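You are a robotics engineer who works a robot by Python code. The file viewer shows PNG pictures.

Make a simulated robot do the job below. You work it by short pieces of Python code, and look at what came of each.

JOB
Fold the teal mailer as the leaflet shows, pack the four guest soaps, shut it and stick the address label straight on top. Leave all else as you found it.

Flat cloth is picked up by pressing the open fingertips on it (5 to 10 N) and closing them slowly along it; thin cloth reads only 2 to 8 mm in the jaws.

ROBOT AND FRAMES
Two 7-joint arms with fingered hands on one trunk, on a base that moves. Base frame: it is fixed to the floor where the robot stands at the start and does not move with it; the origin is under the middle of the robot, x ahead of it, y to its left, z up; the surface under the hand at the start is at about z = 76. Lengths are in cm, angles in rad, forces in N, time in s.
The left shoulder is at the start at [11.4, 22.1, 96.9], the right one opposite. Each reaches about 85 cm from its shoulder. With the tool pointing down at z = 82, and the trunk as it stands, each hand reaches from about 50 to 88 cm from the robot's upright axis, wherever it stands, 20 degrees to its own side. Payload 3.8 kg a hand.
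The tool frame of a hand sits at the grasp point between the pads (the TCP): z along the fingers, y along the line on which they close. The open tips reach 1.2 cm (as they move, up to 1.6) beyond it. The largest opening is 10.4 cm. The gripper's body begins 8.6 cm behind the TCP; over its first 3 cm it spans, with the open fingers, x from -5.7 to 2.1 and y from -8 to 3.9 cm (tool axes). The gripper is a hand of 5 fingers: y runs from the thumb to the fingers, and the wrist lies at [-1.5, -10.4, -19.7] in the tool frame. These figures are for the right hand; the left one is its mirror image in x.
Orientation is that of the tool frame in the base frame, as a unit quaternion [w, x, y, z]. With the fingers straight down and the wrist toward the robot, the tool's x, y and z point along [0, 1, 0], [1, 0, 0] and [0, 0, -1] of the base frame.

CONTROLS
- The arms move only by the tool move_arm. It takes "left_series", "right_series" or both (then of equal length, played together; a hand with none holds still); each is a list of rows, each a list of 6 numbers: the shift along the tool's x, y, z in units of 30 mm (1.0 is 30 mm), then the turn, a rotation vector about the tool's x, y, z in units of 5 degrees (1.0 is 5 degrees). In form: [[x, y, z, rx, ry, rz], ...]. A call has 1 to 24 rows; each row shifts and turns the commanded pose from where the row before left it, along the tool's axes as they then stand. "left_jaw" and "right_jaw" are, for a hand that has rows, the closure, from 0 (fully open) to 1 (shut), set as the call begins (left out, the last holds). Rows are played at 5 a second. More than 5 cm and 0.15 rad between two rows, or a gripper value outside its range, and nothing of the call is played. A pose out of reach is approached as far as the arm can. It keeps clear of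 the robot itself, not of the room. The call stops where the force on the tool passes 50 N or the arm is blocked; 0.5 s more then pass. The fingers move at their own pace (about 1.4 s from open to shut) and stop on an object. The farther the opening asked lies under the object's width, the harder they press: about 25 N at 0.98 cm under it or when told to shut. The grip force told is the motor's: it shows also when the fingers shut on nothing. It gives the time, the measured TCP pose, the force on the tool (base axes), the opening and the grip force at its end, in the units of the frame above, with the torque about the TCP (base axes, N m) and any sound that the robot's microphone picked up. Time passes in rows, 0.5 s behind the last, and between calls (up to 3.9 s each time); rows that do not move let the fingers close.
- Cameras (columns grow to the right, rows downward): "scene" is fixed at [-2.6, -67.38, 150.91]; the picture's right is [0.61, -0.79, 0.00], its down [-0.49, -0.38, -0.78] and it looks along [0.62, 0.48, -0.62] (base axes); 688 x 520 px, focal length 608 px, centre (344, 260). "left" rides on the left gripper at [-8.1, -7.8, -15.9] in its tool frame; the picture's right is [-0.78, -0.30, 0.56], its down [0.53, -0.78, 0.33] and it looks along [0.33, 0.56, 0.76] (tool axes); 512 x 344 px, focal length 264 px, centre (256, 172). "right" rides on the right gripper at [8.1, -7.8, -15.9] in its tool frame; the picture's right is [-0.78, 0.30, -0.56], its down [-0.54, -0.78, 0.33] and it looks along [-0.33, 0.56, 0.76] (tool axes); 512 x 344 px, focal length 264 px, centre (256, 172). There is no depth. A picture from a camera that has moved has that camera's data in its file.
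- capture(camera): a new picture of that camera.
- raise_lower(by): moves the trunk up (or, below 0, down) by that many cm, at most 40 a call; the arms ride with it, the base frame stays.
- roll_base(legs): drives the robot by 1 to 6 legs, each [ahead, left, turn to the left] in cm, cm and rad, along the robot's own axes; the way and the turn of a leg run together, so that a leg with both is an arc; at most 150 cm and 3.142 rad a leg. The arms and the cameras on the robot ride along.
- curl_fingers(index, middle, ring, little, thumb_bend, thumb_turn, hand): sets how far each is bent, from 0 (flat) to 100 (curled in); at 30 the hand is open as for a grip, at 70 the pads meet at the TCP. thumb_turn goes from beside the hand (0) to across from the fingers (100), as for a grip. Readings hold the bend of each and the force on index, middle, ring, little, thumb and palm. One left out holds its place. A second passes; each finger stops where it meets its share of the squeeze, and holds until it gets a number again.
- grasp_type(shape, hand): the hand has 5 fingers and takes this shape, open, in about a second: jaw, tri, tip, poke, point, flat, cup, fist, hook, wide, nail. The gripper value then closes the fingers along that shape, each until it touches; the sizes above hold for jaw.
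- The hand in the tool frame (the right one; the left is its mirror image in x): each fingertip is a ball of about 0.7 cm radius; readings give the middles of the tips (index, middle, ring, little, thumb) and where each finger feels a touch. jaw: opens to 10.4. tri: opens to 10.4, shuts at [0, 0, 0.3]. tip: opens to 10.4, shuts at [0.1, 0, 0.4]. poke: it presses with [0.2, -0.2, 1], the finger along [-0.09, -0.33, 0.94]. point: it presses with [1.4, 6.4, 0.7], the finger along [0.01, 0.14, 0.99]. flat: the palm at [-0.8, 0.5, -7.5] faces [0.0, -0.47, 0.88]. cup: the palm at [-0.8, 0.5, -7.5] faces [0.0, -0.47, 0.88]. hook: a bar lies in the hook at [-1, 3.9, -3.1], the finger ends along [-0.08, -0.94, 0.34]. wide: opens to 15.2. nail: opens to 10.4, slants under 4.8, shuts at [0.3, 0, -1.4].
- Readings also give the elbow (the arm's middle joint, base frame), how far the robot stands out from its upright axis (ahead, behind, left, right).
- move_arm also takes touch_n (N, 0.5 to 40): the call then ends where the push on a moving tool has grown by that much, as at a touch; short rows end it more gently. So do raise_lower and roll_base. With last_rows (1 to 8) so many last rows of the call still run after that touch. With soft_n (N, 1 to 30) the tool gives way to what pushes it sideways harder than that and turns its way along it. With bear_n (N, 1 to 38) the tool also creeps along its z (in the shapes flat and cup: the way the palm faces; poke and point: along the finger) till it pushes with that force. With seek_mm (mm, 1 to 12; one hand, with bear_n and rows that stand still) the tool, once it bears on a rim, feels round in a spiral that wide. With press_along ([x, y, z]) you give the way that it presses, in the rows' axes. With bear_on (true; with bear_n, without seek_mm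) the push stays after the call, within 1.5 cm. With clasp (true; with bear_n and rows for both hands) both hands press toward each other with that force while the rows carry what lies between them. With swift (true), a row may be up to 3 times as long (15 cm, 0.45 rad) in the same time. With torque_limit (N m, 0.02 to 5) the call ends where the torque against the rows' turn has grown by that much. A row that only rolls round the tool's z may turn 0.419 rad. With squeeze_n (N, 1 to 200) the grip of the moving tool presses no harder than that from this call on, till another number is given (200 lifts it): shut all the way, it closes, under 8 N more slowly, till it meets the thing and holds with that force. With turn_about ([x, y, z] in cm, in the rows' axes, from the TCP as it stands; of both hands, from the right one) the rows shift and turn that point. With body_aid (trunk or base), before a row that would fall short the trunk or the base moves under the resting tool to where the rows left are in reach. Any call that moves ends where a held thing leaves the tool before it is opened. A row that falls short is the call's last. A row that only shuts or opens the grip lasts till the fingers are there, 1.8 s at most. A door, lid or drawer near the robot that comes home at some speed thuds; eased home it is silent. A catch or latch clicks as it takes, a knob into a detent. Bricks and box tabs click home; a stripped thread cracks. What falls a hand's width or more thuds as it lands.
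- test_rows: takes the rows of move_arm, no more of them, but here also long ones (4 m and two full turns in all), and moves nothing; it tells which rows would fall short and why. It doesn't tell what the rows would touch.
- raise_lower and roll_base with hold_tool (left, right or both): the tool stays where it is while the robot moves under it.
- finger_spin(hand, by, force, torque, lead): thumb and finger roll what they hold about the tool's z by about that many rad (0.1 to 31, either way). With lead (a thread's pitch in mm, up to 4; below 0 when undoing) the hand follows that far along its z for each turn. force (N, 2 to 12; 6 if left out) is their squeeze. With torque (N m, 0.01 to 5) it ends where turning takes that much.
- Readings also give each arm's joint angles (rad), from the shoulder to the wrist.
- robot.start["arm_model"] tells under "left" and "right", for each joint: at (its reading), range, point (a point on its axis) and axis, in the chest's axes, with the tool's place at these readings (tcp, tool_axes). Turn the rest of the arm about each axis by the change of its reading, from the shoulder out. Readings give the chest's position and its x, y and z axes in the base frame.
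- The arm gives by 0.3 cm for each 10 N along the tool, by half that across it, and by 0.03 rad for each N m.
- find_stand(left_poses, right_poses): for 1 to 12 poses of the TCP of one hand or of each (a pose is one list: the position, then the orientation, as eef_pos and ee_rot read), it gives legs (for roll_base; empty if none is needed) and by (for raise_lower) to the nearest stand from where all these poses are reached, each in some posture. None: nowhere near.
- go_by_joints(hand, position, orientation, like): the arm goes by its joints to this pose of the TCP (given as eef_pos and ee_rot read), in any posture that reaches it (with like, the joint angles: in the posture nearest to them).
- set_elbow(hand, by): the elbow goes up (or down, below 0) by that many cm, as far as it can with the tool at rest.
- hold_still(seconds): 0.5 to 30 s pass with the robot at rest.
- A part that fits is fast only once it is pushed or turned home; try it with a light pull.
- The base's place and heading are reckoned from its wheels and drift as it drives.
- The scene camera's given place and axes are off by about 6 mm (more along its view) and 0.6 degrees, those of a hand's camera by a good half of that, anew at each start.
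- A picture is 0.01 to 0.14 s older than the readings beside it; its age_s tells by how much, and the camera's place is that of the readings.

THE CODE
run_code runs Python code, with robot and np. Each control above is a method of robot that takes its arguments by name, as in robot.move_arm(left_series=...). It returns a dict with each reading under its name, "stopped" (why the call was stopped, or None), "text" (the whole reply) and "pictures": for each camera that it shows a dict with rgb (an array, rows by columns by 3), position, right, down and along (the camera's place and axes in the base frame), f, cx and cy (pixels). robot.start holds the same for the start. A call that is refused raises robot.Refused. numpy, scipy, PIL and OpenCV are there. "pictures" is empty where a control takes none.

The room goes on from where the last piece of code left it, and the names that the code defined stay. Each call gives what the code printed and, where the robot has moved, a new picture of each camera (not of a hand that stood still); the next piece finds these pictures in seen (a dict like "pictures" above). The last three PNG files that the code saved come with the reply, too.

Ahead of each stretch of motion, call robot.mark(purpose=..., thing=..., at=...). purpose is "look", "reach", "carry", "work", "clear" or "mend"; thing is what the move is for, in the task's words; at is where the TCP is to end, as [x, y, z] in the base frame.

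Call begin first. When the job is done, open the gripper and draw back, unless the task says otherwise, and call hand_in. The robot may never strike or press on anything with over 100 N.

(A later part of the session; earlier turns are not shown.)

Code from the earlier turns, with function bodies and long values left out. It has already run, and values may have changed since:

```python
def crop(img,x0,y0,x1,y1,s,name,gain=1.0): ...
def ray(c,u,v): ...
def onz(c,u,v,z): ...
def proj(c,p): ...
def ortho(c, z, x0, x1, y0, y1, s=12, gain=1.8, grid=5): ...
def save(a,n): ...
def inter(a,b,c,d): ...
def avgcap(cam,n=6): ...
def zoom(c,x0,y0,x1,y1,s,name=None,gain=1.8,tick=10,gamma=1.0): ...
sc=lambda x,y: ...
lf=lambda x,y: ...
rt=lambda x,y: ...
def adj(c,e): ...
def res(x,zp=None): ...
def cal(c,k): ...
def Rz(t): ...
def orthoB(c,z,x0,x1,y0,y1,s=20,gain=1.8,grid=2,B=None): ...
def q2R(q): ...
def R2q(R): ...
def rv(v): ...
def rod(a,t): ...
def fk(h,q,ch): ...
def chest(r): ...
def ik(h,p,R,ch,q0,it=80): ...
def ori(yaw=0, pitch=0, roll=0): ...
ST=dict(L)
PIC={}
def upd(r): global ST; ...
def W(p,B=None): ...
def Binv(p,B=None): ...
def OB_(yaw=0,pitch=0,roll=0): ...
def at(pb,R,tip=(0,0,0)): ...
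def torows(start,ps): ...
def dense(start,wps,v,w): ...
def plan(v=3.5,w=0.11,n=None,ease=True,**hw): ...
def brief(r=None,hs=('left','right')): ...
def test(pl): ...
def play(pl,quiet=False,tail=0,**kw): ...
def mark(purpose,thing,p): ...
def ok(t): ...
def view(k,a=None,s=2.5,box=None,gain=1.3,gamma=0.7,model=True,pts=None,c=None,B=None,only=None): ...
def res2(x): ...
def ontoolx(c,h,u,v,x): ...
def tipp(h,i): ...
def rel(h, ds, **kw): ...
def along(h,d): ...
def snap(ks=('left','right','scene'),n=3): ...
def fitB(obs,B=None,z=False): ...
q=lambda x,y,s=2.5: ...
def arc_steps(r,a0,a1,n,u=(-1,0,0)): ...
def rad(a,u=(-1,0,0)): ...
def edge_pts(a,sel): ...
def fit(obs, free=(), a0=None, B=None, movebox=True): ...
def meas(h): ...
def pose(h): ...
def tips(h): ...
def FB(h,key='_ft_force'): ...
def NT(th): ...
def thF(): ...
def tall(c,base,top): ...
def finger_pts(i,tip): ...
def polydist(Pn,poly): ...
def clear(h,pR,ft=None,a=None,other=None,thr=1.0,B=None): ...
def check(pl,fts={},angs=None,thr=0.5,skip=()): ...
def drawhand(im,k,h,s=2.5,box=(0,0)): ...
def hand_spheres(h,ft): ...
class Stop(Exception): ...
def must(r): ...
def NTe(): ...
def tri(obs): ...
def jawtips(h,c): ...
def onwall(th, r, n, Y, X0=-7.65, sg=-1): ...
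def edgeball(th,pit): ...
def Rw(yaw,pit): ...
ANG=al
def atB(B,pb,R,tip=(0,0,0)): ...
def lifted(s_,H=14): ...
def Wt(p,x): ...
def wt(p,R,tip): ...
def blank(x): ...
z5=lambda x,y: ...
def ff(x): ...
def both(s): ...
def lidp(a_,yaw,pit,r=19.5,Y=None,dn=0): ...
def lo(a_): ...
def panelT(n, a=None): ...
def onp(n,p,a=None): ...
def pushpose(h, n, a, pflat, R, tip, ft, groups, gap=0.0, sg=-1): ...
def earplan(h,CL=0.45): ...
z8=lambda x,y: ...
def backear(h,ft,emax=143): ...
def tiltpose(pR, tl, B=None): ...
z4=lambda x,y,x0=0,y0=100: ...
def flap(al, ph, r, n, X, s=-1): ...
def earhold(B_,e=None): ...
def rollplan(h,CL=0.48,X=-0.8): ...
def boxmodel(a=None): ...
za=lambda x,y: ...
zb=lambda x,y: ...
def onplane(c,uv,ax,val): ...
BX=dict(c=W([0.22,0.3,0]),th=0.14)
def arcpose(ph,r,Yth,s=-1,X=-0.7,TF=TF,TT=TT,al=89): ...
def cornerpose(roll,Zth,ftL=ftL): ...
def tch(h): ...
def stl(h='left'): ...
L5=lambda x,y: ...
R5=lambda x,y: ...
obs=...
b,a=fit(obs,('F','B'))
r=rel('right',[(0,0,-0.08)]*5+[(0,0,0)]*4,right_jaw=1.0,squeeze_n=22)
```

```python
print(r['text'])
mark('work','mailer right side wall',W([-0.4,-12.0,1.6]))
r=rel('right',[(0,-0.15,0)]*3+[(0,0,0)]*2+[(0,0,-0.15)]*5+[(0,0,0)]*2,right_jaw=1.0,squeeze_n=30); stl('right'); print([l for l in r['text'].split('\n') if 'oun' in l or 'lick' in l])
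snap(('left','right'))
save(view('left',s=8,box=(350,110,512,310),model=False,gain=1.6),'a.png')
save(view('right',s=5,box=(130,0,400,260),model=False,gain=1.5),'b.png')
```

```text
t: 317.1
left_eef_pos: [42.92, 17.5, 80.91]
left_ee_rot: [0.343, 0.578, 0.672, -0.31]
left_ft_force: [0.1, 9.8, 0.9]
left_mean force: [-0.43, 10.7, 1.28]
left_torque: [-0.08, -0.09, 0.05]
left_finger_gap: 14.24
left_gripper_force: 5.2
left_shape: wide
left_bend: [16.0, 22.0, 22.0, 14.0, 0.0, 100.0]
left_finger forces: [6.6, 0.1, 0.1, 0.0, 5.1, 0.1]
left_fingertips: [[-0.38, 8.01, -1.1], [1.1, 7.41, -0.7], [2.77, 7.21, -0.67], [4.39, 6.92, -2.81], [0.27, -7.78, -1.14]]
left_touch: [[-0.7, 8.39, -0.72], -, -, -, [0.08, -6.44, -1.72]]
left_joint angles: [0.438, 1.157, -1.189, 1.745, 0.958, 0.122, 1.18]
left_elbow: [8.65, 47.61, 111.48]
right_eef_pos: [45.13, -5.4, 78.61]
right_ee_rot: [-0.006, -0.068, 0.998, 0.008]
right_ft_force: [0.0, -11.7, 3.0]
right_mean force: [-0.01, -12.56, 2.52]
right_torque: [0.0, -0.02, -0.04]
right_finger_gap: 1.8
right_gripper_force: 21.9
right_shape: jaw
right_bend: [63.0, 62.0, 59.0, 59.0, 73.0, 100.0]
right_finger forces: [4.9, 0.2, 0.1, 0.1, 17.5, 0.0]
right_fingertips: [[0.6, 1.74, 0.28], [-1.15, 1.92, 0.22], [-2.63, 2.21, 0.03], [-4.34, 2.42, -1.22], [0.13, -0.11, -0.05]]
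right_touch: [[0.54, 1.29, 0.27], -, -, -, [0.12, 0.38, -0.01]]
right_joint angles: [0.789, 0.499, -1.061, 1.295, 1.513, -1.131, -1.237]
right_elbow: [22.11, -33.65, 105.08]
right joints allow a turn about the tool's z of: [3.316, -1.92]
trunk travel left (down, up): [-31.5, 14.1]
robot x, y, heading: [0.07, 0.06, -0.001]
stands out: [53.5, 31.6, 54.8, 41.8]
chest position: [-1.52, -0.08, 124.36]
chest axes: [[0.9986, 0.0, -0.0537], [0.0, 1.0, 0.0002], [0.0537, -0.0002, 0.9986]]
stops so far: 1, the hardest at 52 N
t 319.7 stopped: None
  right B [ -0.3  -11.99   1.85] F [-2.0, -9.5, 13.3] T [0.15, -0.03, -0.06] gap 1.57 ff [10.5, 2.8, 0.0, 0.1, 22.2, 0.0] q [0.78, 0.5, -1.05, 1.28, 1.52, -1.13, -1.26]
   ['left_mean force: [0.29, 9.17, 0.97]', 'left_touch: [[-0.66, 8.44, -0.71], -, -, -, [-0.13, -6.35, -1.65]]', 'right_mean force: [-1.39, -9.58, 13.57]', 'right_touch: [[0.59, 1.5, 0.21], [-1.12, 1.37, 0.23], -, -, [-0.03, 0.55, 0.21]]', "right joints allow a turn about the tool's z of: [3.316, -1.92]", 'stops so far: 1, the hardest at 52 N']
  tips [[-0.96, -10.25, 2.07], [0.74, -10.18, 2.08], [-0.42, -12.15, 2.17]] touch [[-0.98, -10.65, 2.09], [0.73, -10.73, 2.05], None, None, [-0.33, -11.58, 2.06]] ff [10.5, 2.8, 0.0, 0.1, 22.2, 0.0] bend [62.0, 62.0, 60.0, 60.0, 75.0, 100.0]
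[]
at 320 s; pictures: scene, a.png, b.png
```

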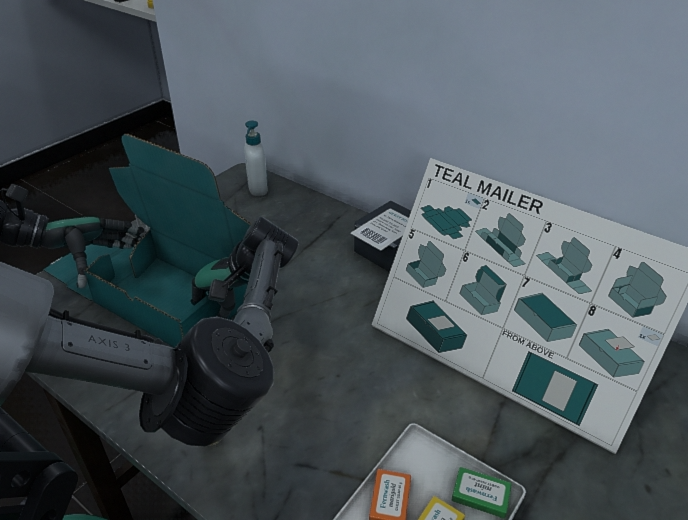

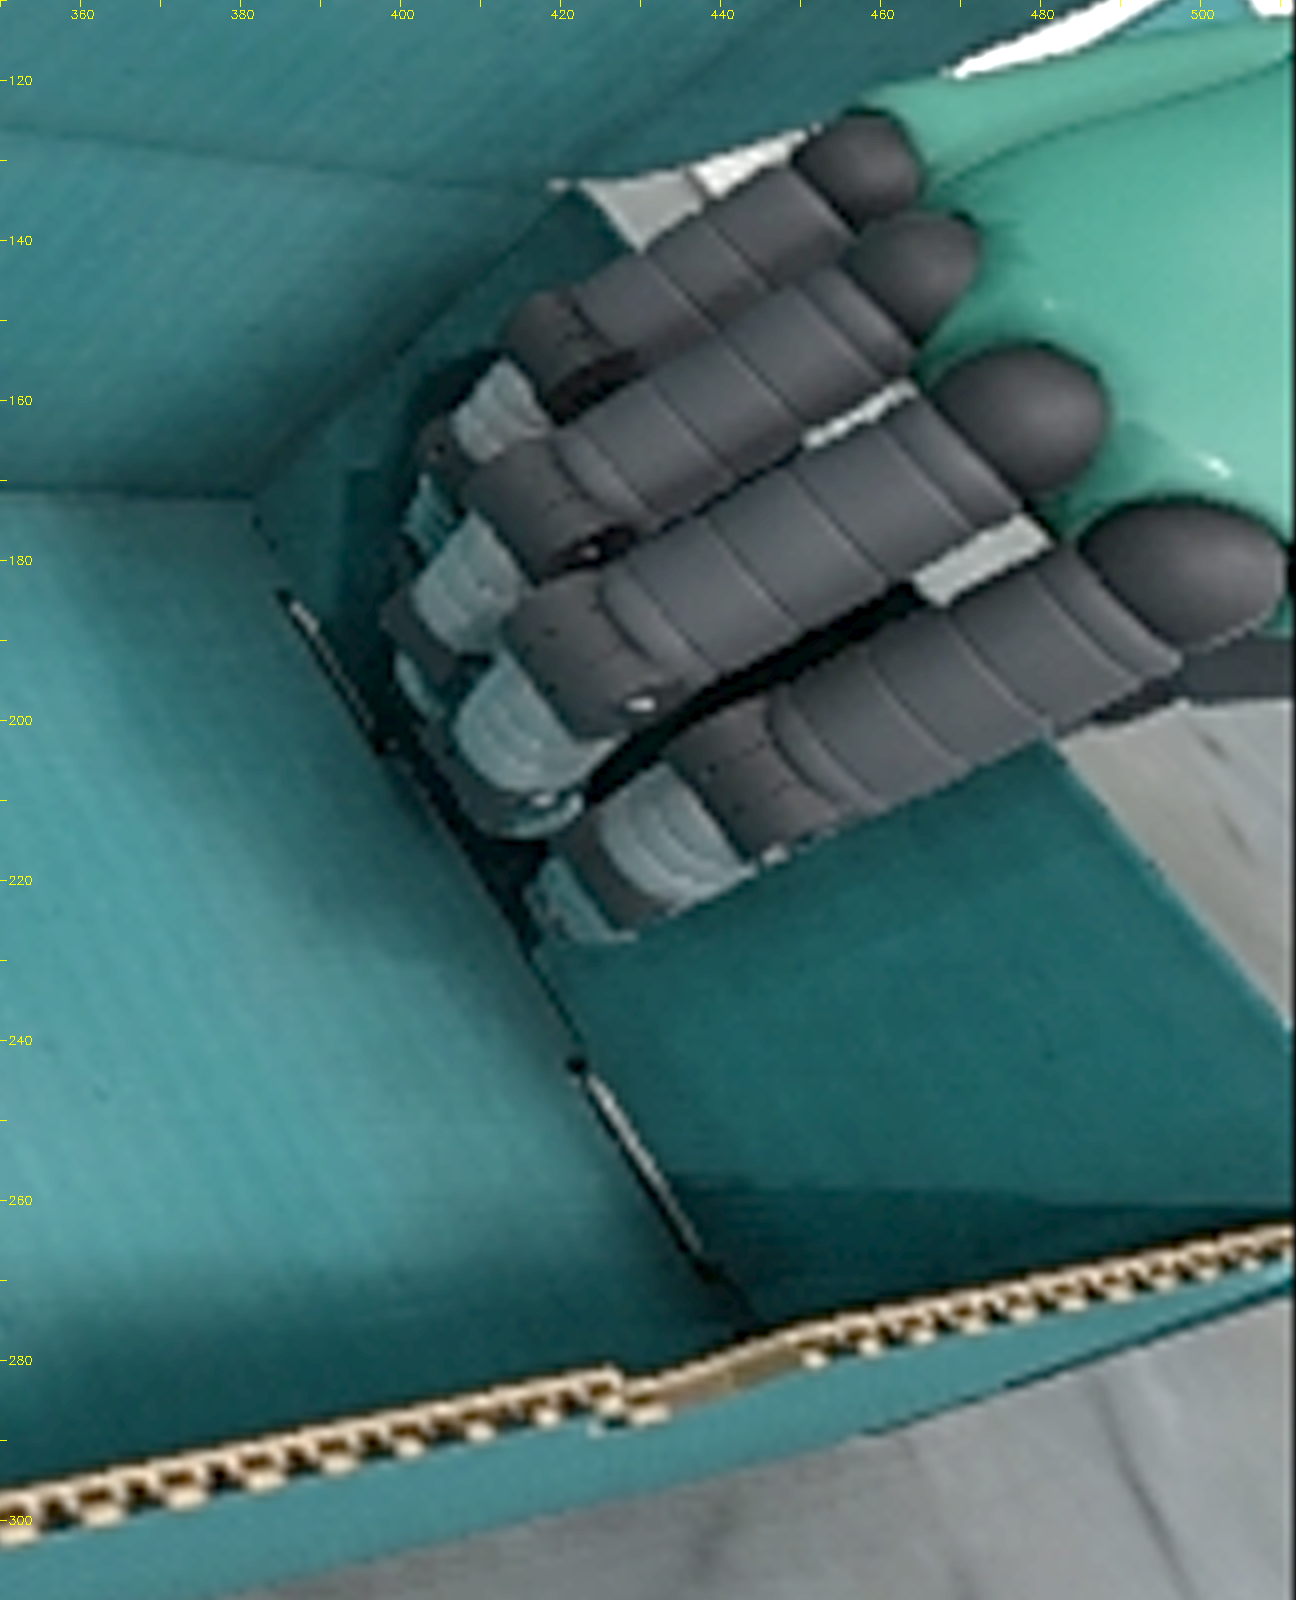

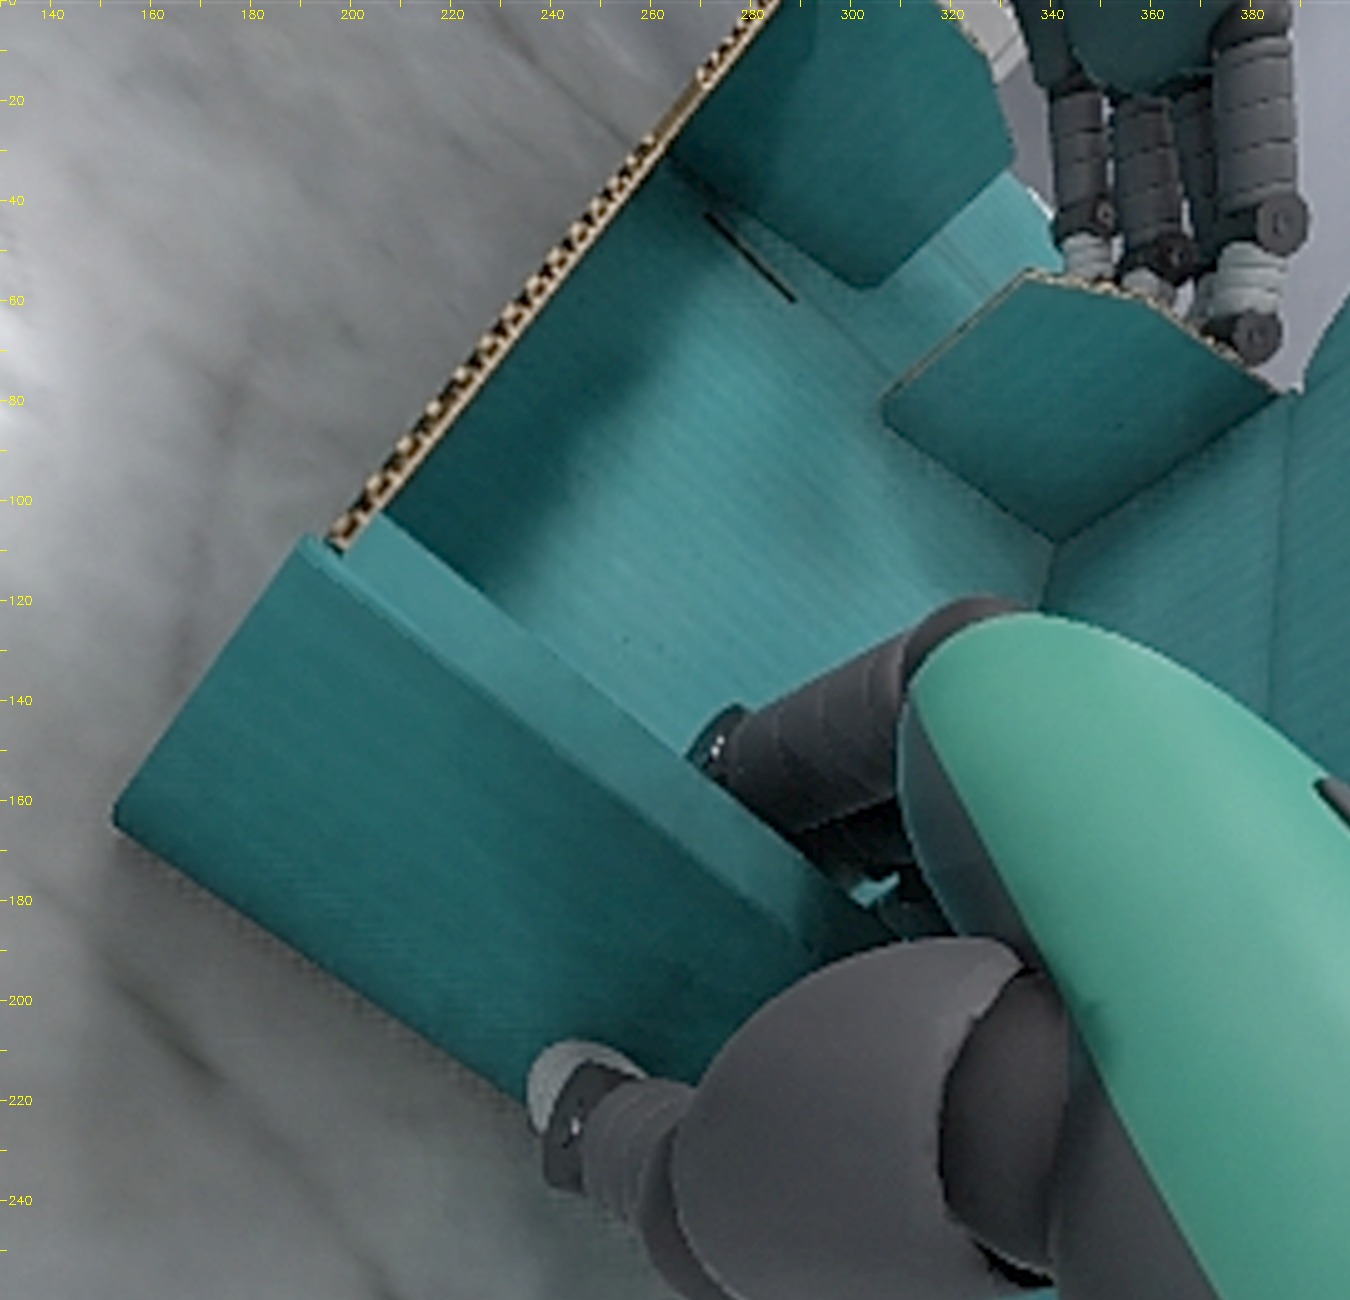

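```python
snap(('left','right'),8)
save(view('right',s=14,box=(170,85,250,150),model=False,gain=1.6),'b.png')
save(view('left',s=22,box=(405,225,455,285),model=False,gain=2.0),'a.png')
save(view('left',s=16,box=(370,120,440,215),model=False,gain=2.0),'c.png')
```

```text
at 320 s; pictures: b.png, a.png, c.png
```

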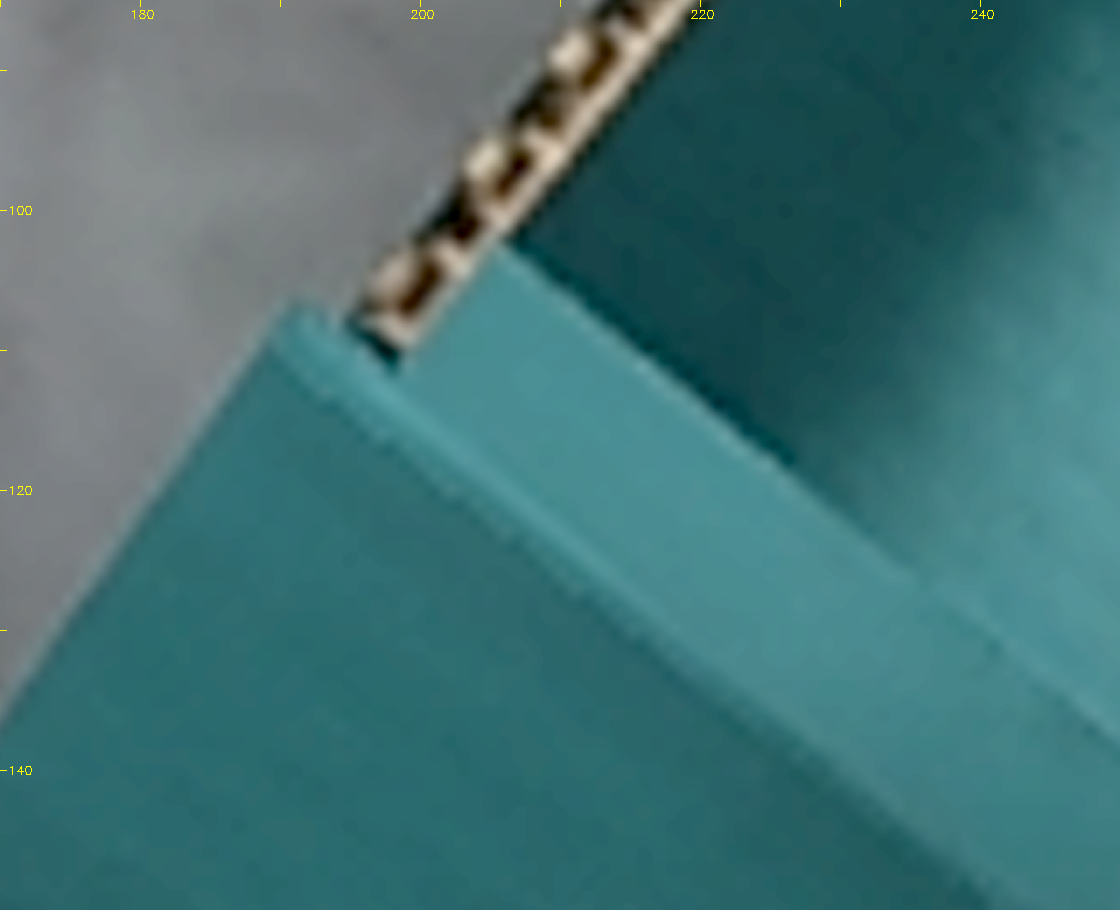

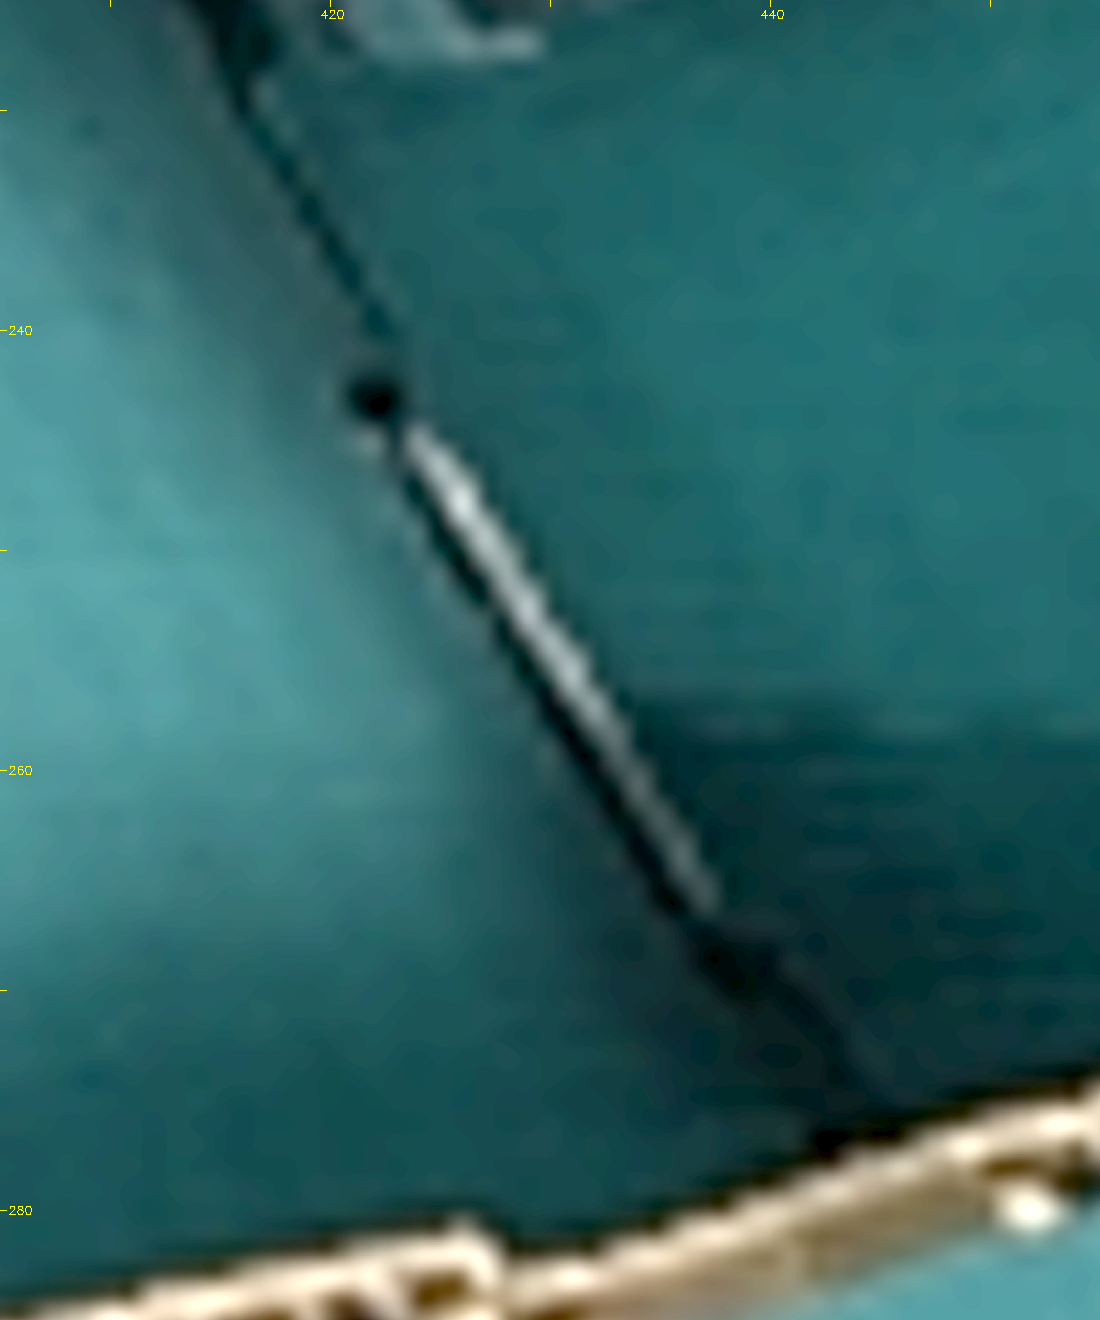

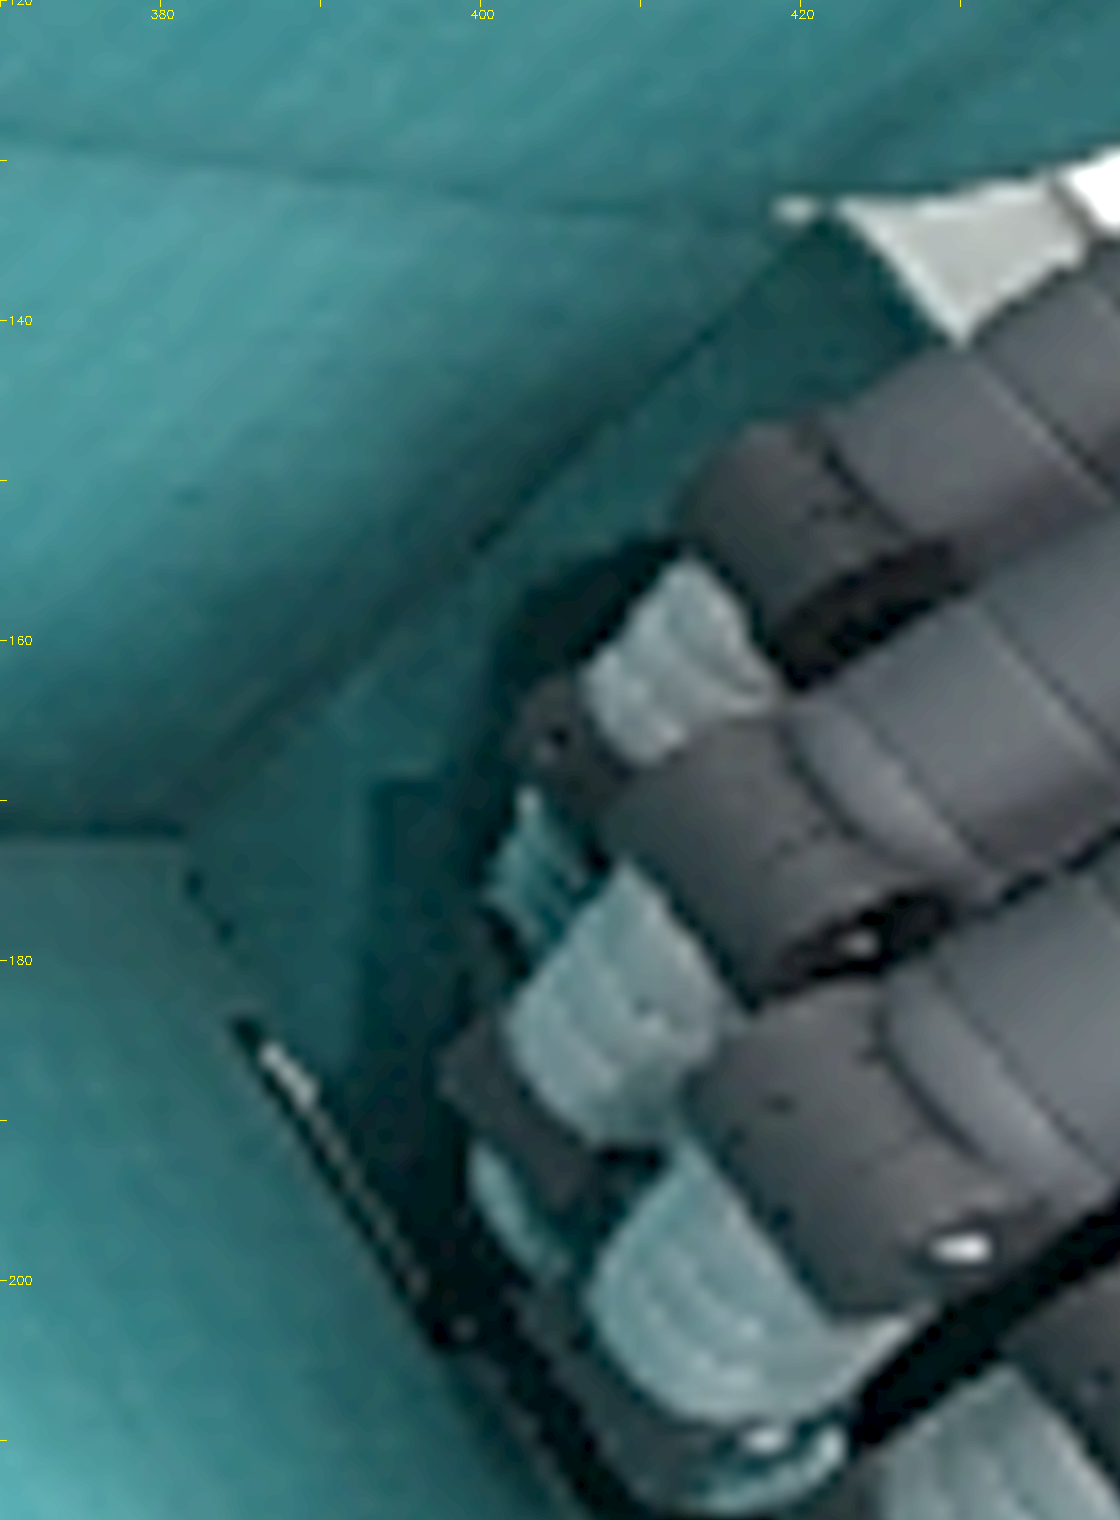

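```python
print([k for k in ST if 'left' not in k and 'right' not in k])
L8=lambda x,y:(350+x/8,110+y/8)
obs=[('right','slotL-1','c',R5(750,257)),('right','B',(0,3),R5(1050,570)),('right','F',(1,2),R5(348,548)),('right','F',(1,2),R5(650,170)),('right','B',2,R5(1280,392)),('right','B',3,R5(1056,543))]
cR=PIC['right']; cL=PIC['left']
b,a=fit(obs,('F','B'))
for nm,uv in (('o bottom',R5(114,820)),('o top outer',(170+272/14,85+340/14)),('o top',(170+295/14,85+300/14)),('strip out',(170+400/14,85+372/14)),('strip in',(170+503/14,85+243/14))):
    for X in (-7.8,-7.45):
        o=Binv(cR['position'],b); d=ray(cR,*uv)@Rz(b['th']); t=(X-o[0])/d[0]
        print(nm,X,np.round(o+t*d,2))
    print('   on z',[np.round(o+(z-o[2])/d[2]*d,2) for z in ((0,-0.18) if 'bottom' in nm else (7.3,7.5))])
print(Binv(cR['position'],b))
```

```text
['stopped', 'text', 't', 'robot x, y, heading', 'stands out', 'chest position', 'chest axes', 'pictures', 'stops so far']
box [44.54  7.4  76.28] 0.059 {'F': np.float64(92.7), 'B': np.float64(90.7)} res [ 0.4  0.3  0.8 -0.   0.   1.6 -1.2 -1.   0.9]
o bottom -7.8 [-7.8  -8.27 -8.24]
o bottom -7.45 [ -7.45 -15.42   5.7 ]
   on z [array([ -7.59, -12.49,   0.  ]), array([ -7.6 , -12.4 ,  -0.18])]
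o top outer -7.8 [ -7.8  -10.88   5.43]
o top outer -7.45 [ -7.45 -16.66  12.19]
   on z [array([ -7.7 , -12.48,   7.3 ]), array([ -7.69, -12.65,   7.5 ])]
o top -7.8 [ -7.8  -11.15   6.05]
o top -7.45 [ -7.45 -16.8   12.48]
   on z [array([ -7.73, -12.25,   7.3 ]), array([ -7.72, -12.43,   7.5 ])]
strip out -7.8 [ -7.8   22.63 -32.27]
strip out -7.45 [-7.45 -0.75 -5.7 ]
   on z [array([ -7.28, -12.21,   7.3 ]), array([ -7.28, -12.38,   7.5 ])]
strip in -7.8 [ -7.8   26.89 -32.57]
strip in -7.45 [-7.45  1.26 -5.85]
   on z [array([ -7.28, -11.34,   7.3 ]), array([ -7.28, -11.54,   7.5 ])]
[ -7.13 -21.9   18.31]
at 320 s; pictures: none, as the robot has not moved
```

```python
BX.update(dict(c=np.array([44.5,7.5,76.28]),th=0.06))
mark('work','mailer right side wall',pose('right')[0]+[0,-0.3,-0.5])
r=rel('right',[(0,-0.12,-0.15)]*3+[(0,0,-0.15)]*2+[(0,0,0)]*2,right_jaw=1.0,squeeze_n=36); stl('right'); print([l for l in r['text'].split('\n') if 'oun' in l or 'lick' in l],ST['right_gripper_force'])
snap(('left','right'),8)
save(view('left',s=22,box=(405,225,455,285),model=False,gain=2.0),'a.png')
save(view('right',s=5,box=(130,0,400,260),model=False,gain=1.5),'b.png')
```

```text
t 321.1 stopped: None
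  right B [  0.09 -13.2    1.11] F [0.0, -8.8, 21.2] T [0.25, 0.05, 0.04] gap 1.76 ff [11.8, 3.7, 0.1, 0.1, 24.6, 0.1] q [0.78, 0.5, -1.04, 1.27, 1.53, -1.13, -1.28]
   ['left_mean force: [-0.02, 8.73, 0.89]', 'left_touch: [[-0.67, 8.39, -0.73], -, -, -, [0.04, -6.28, -1.7]]', 'right_mean force: [-0.58, -9.68, 20.86]', 'right_touch: [[0.58, 1.57, 0.25], [-1.08, 1.49, 0.25], -, -, [0.07, 0.74, 0.02]]', "right joints allow a turn about the tool's z of: [3.316, -1.396]", 'stops so far: 1, the hardest at 52 N']
  tips [[-0.61, -11.27, 1.43], [0.98, -11.24, 1.53], [-0.05, -13.12, 1.92]] touch [[-0.62, -11.81, 1.56], [1.04, -11.76, 1.55], None, None, [-0.05, -12.61, 1.76]] ff [11.8, 3.7, 0.1, 0.1, 24.6, 0.1] bend [60.0, 61.0, 60.0, 60.0, 76.0, 100.0]
[] 25.1
at 321 s; pictures: scene, right, a.png, b.png
```

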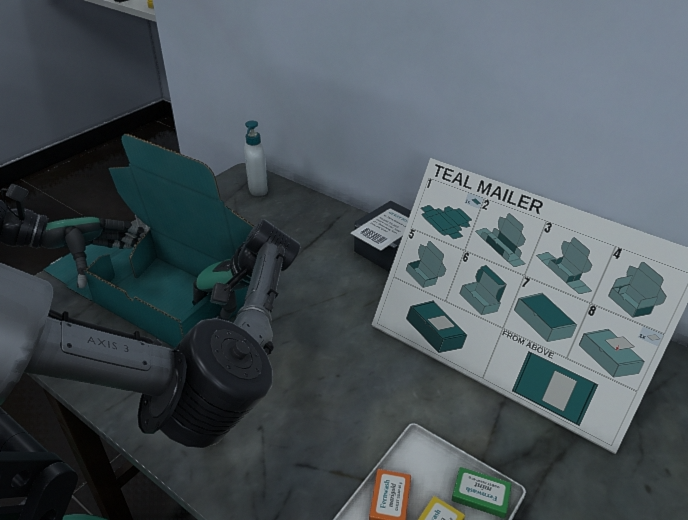

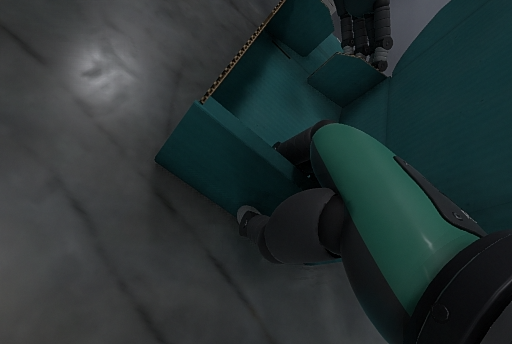

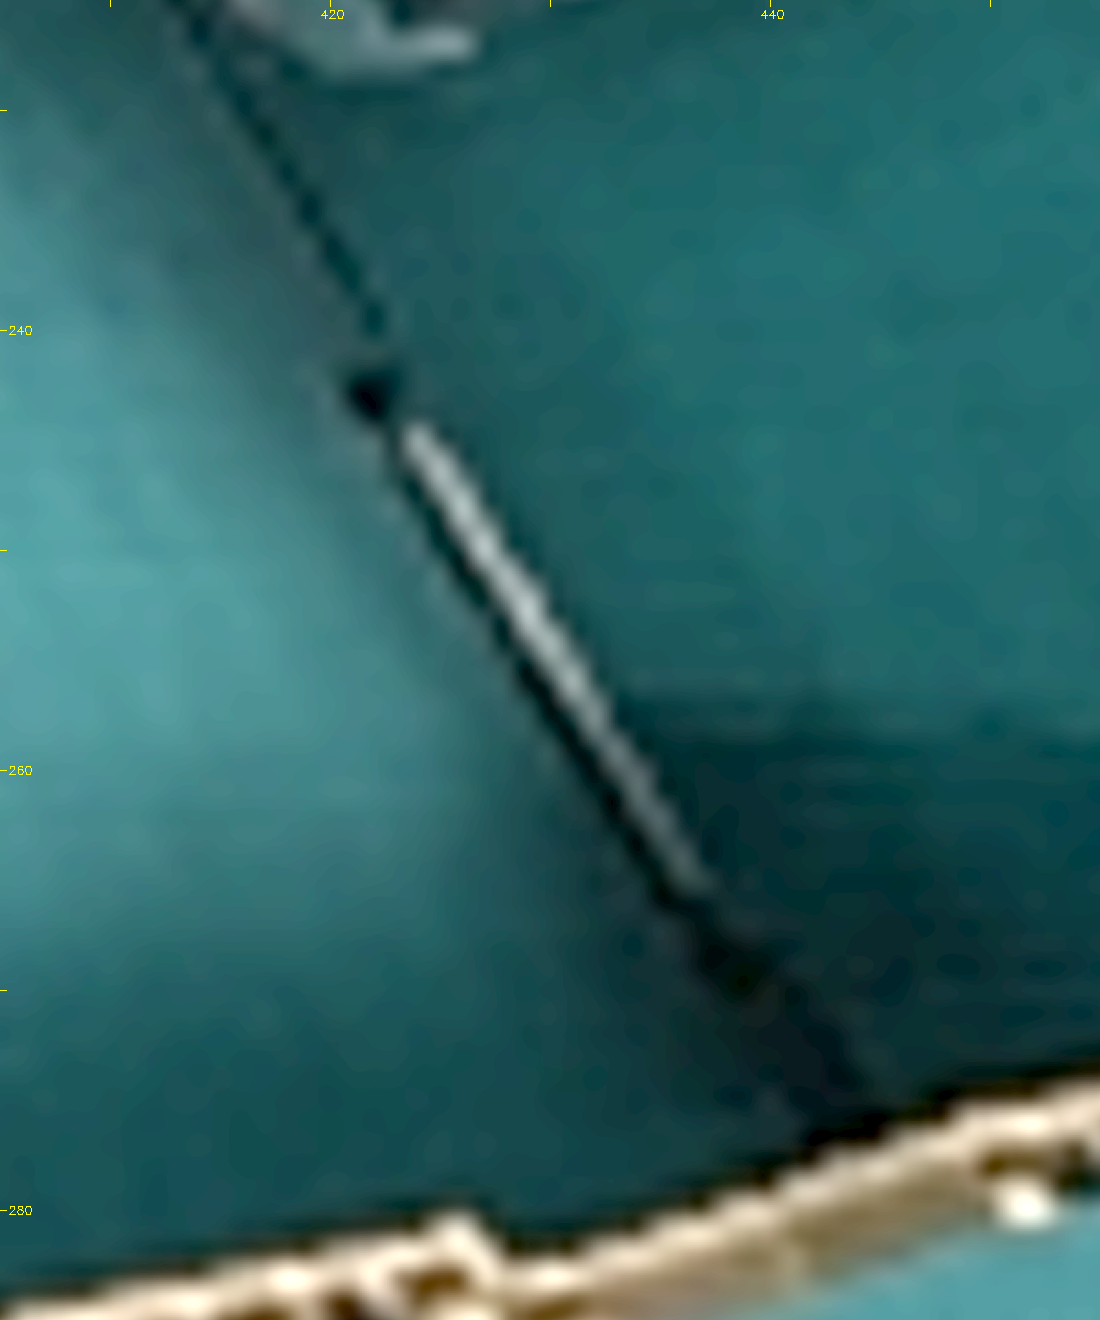

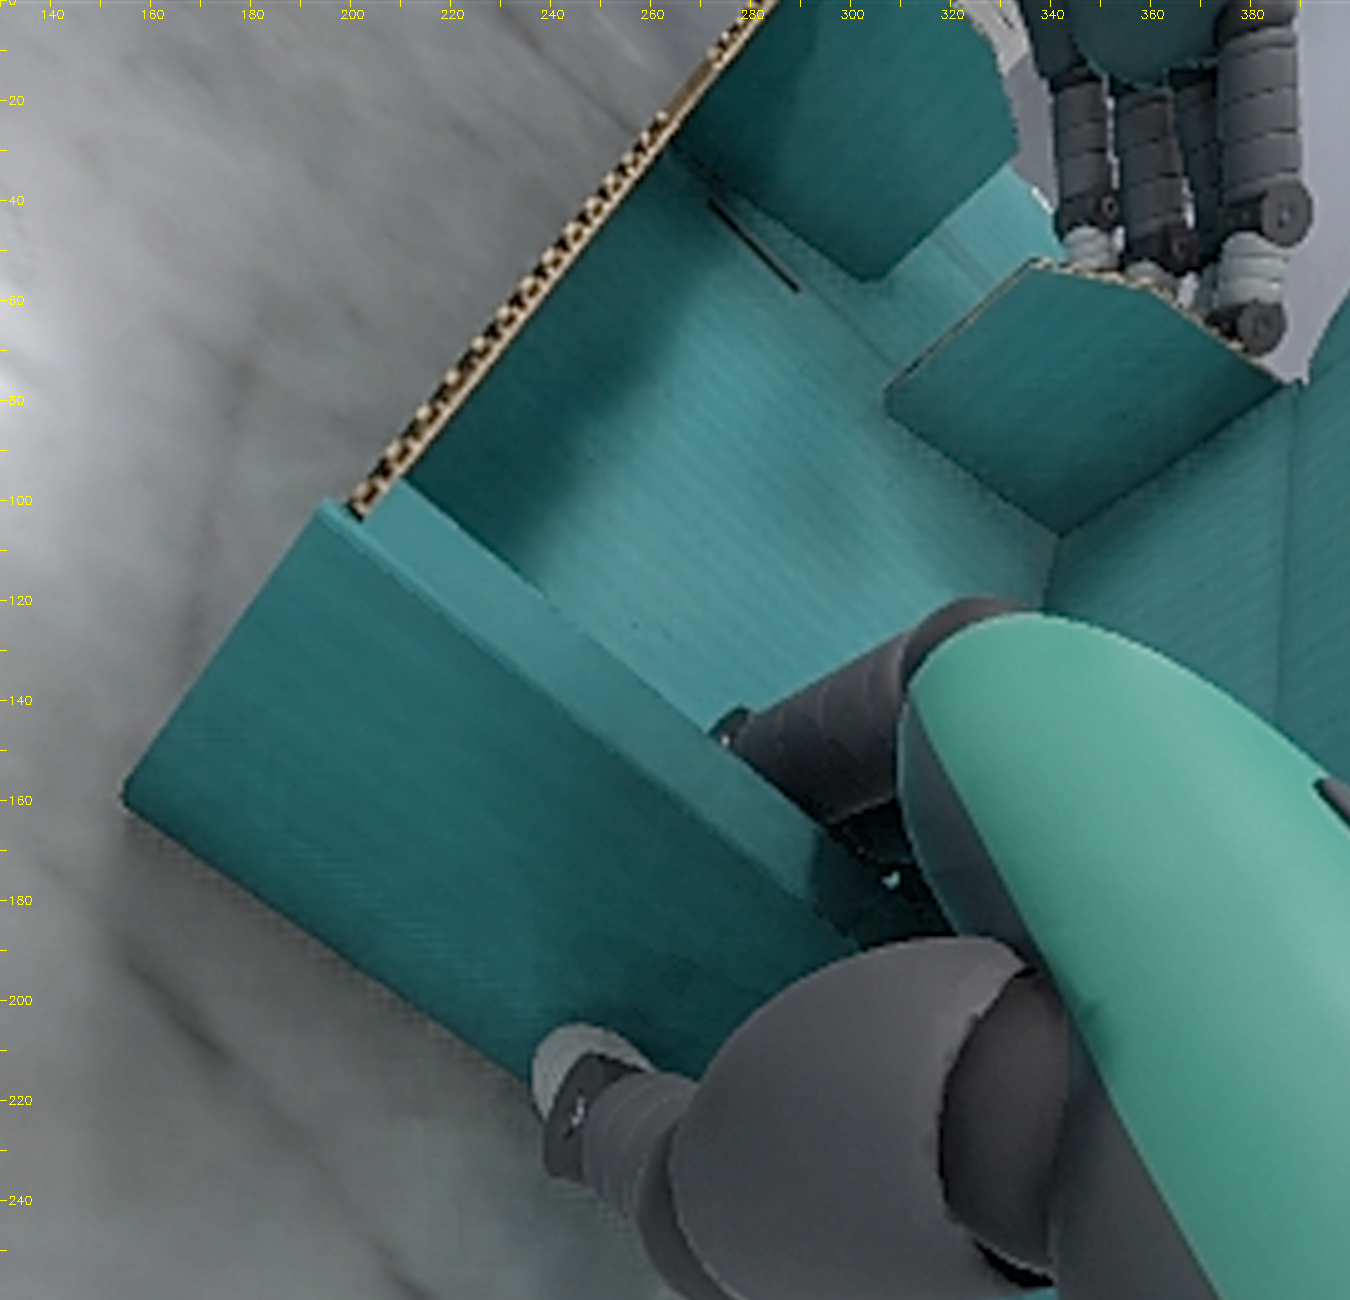

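```python
p,R=meas('right'); print(ST['right_fingertips'])
# box pose from the pinch and the pictures
obs=[('right','slotL-1','c',R5(755,247)),('right','B',(0,3),R5(1052,570)),('right','F',(1,2),R5(365,515)),('right','F',(1,2),R5(660,160)),('right','B',2,R5(1287,383)),('right','B',3,R5(1060,536))]
b,a=fit(obs,('F','B'))
save(view('left',s=2.5,B=b,a=dict(ANG,oR=90,sR=75,iR=105)),'a.png')
snap(('scene',))
save(view('scene',s=5,box=(40,110,320,380),B=b,a=dict(ANG,oR=90,sR=75,iR=105)),'b.png')
```

```text
[[0.53, 2.1, 0.4], [-1.06, 2.01, 0.29], [-2.7, 2.11, 0.16], [-4.34, 2.21, -1.2], [0.11, 0.23, -0.16]]
box [44.45  7.38 76.28] 0.052 {'F': np.float64(94.1), 'B': np.float64(90.5)} res [ 0.6  0.2  0.9 -0.1  0.1  1.2 -0.9 -1.1  0.9]
at 321 s; pictures: a.png, b.png
```

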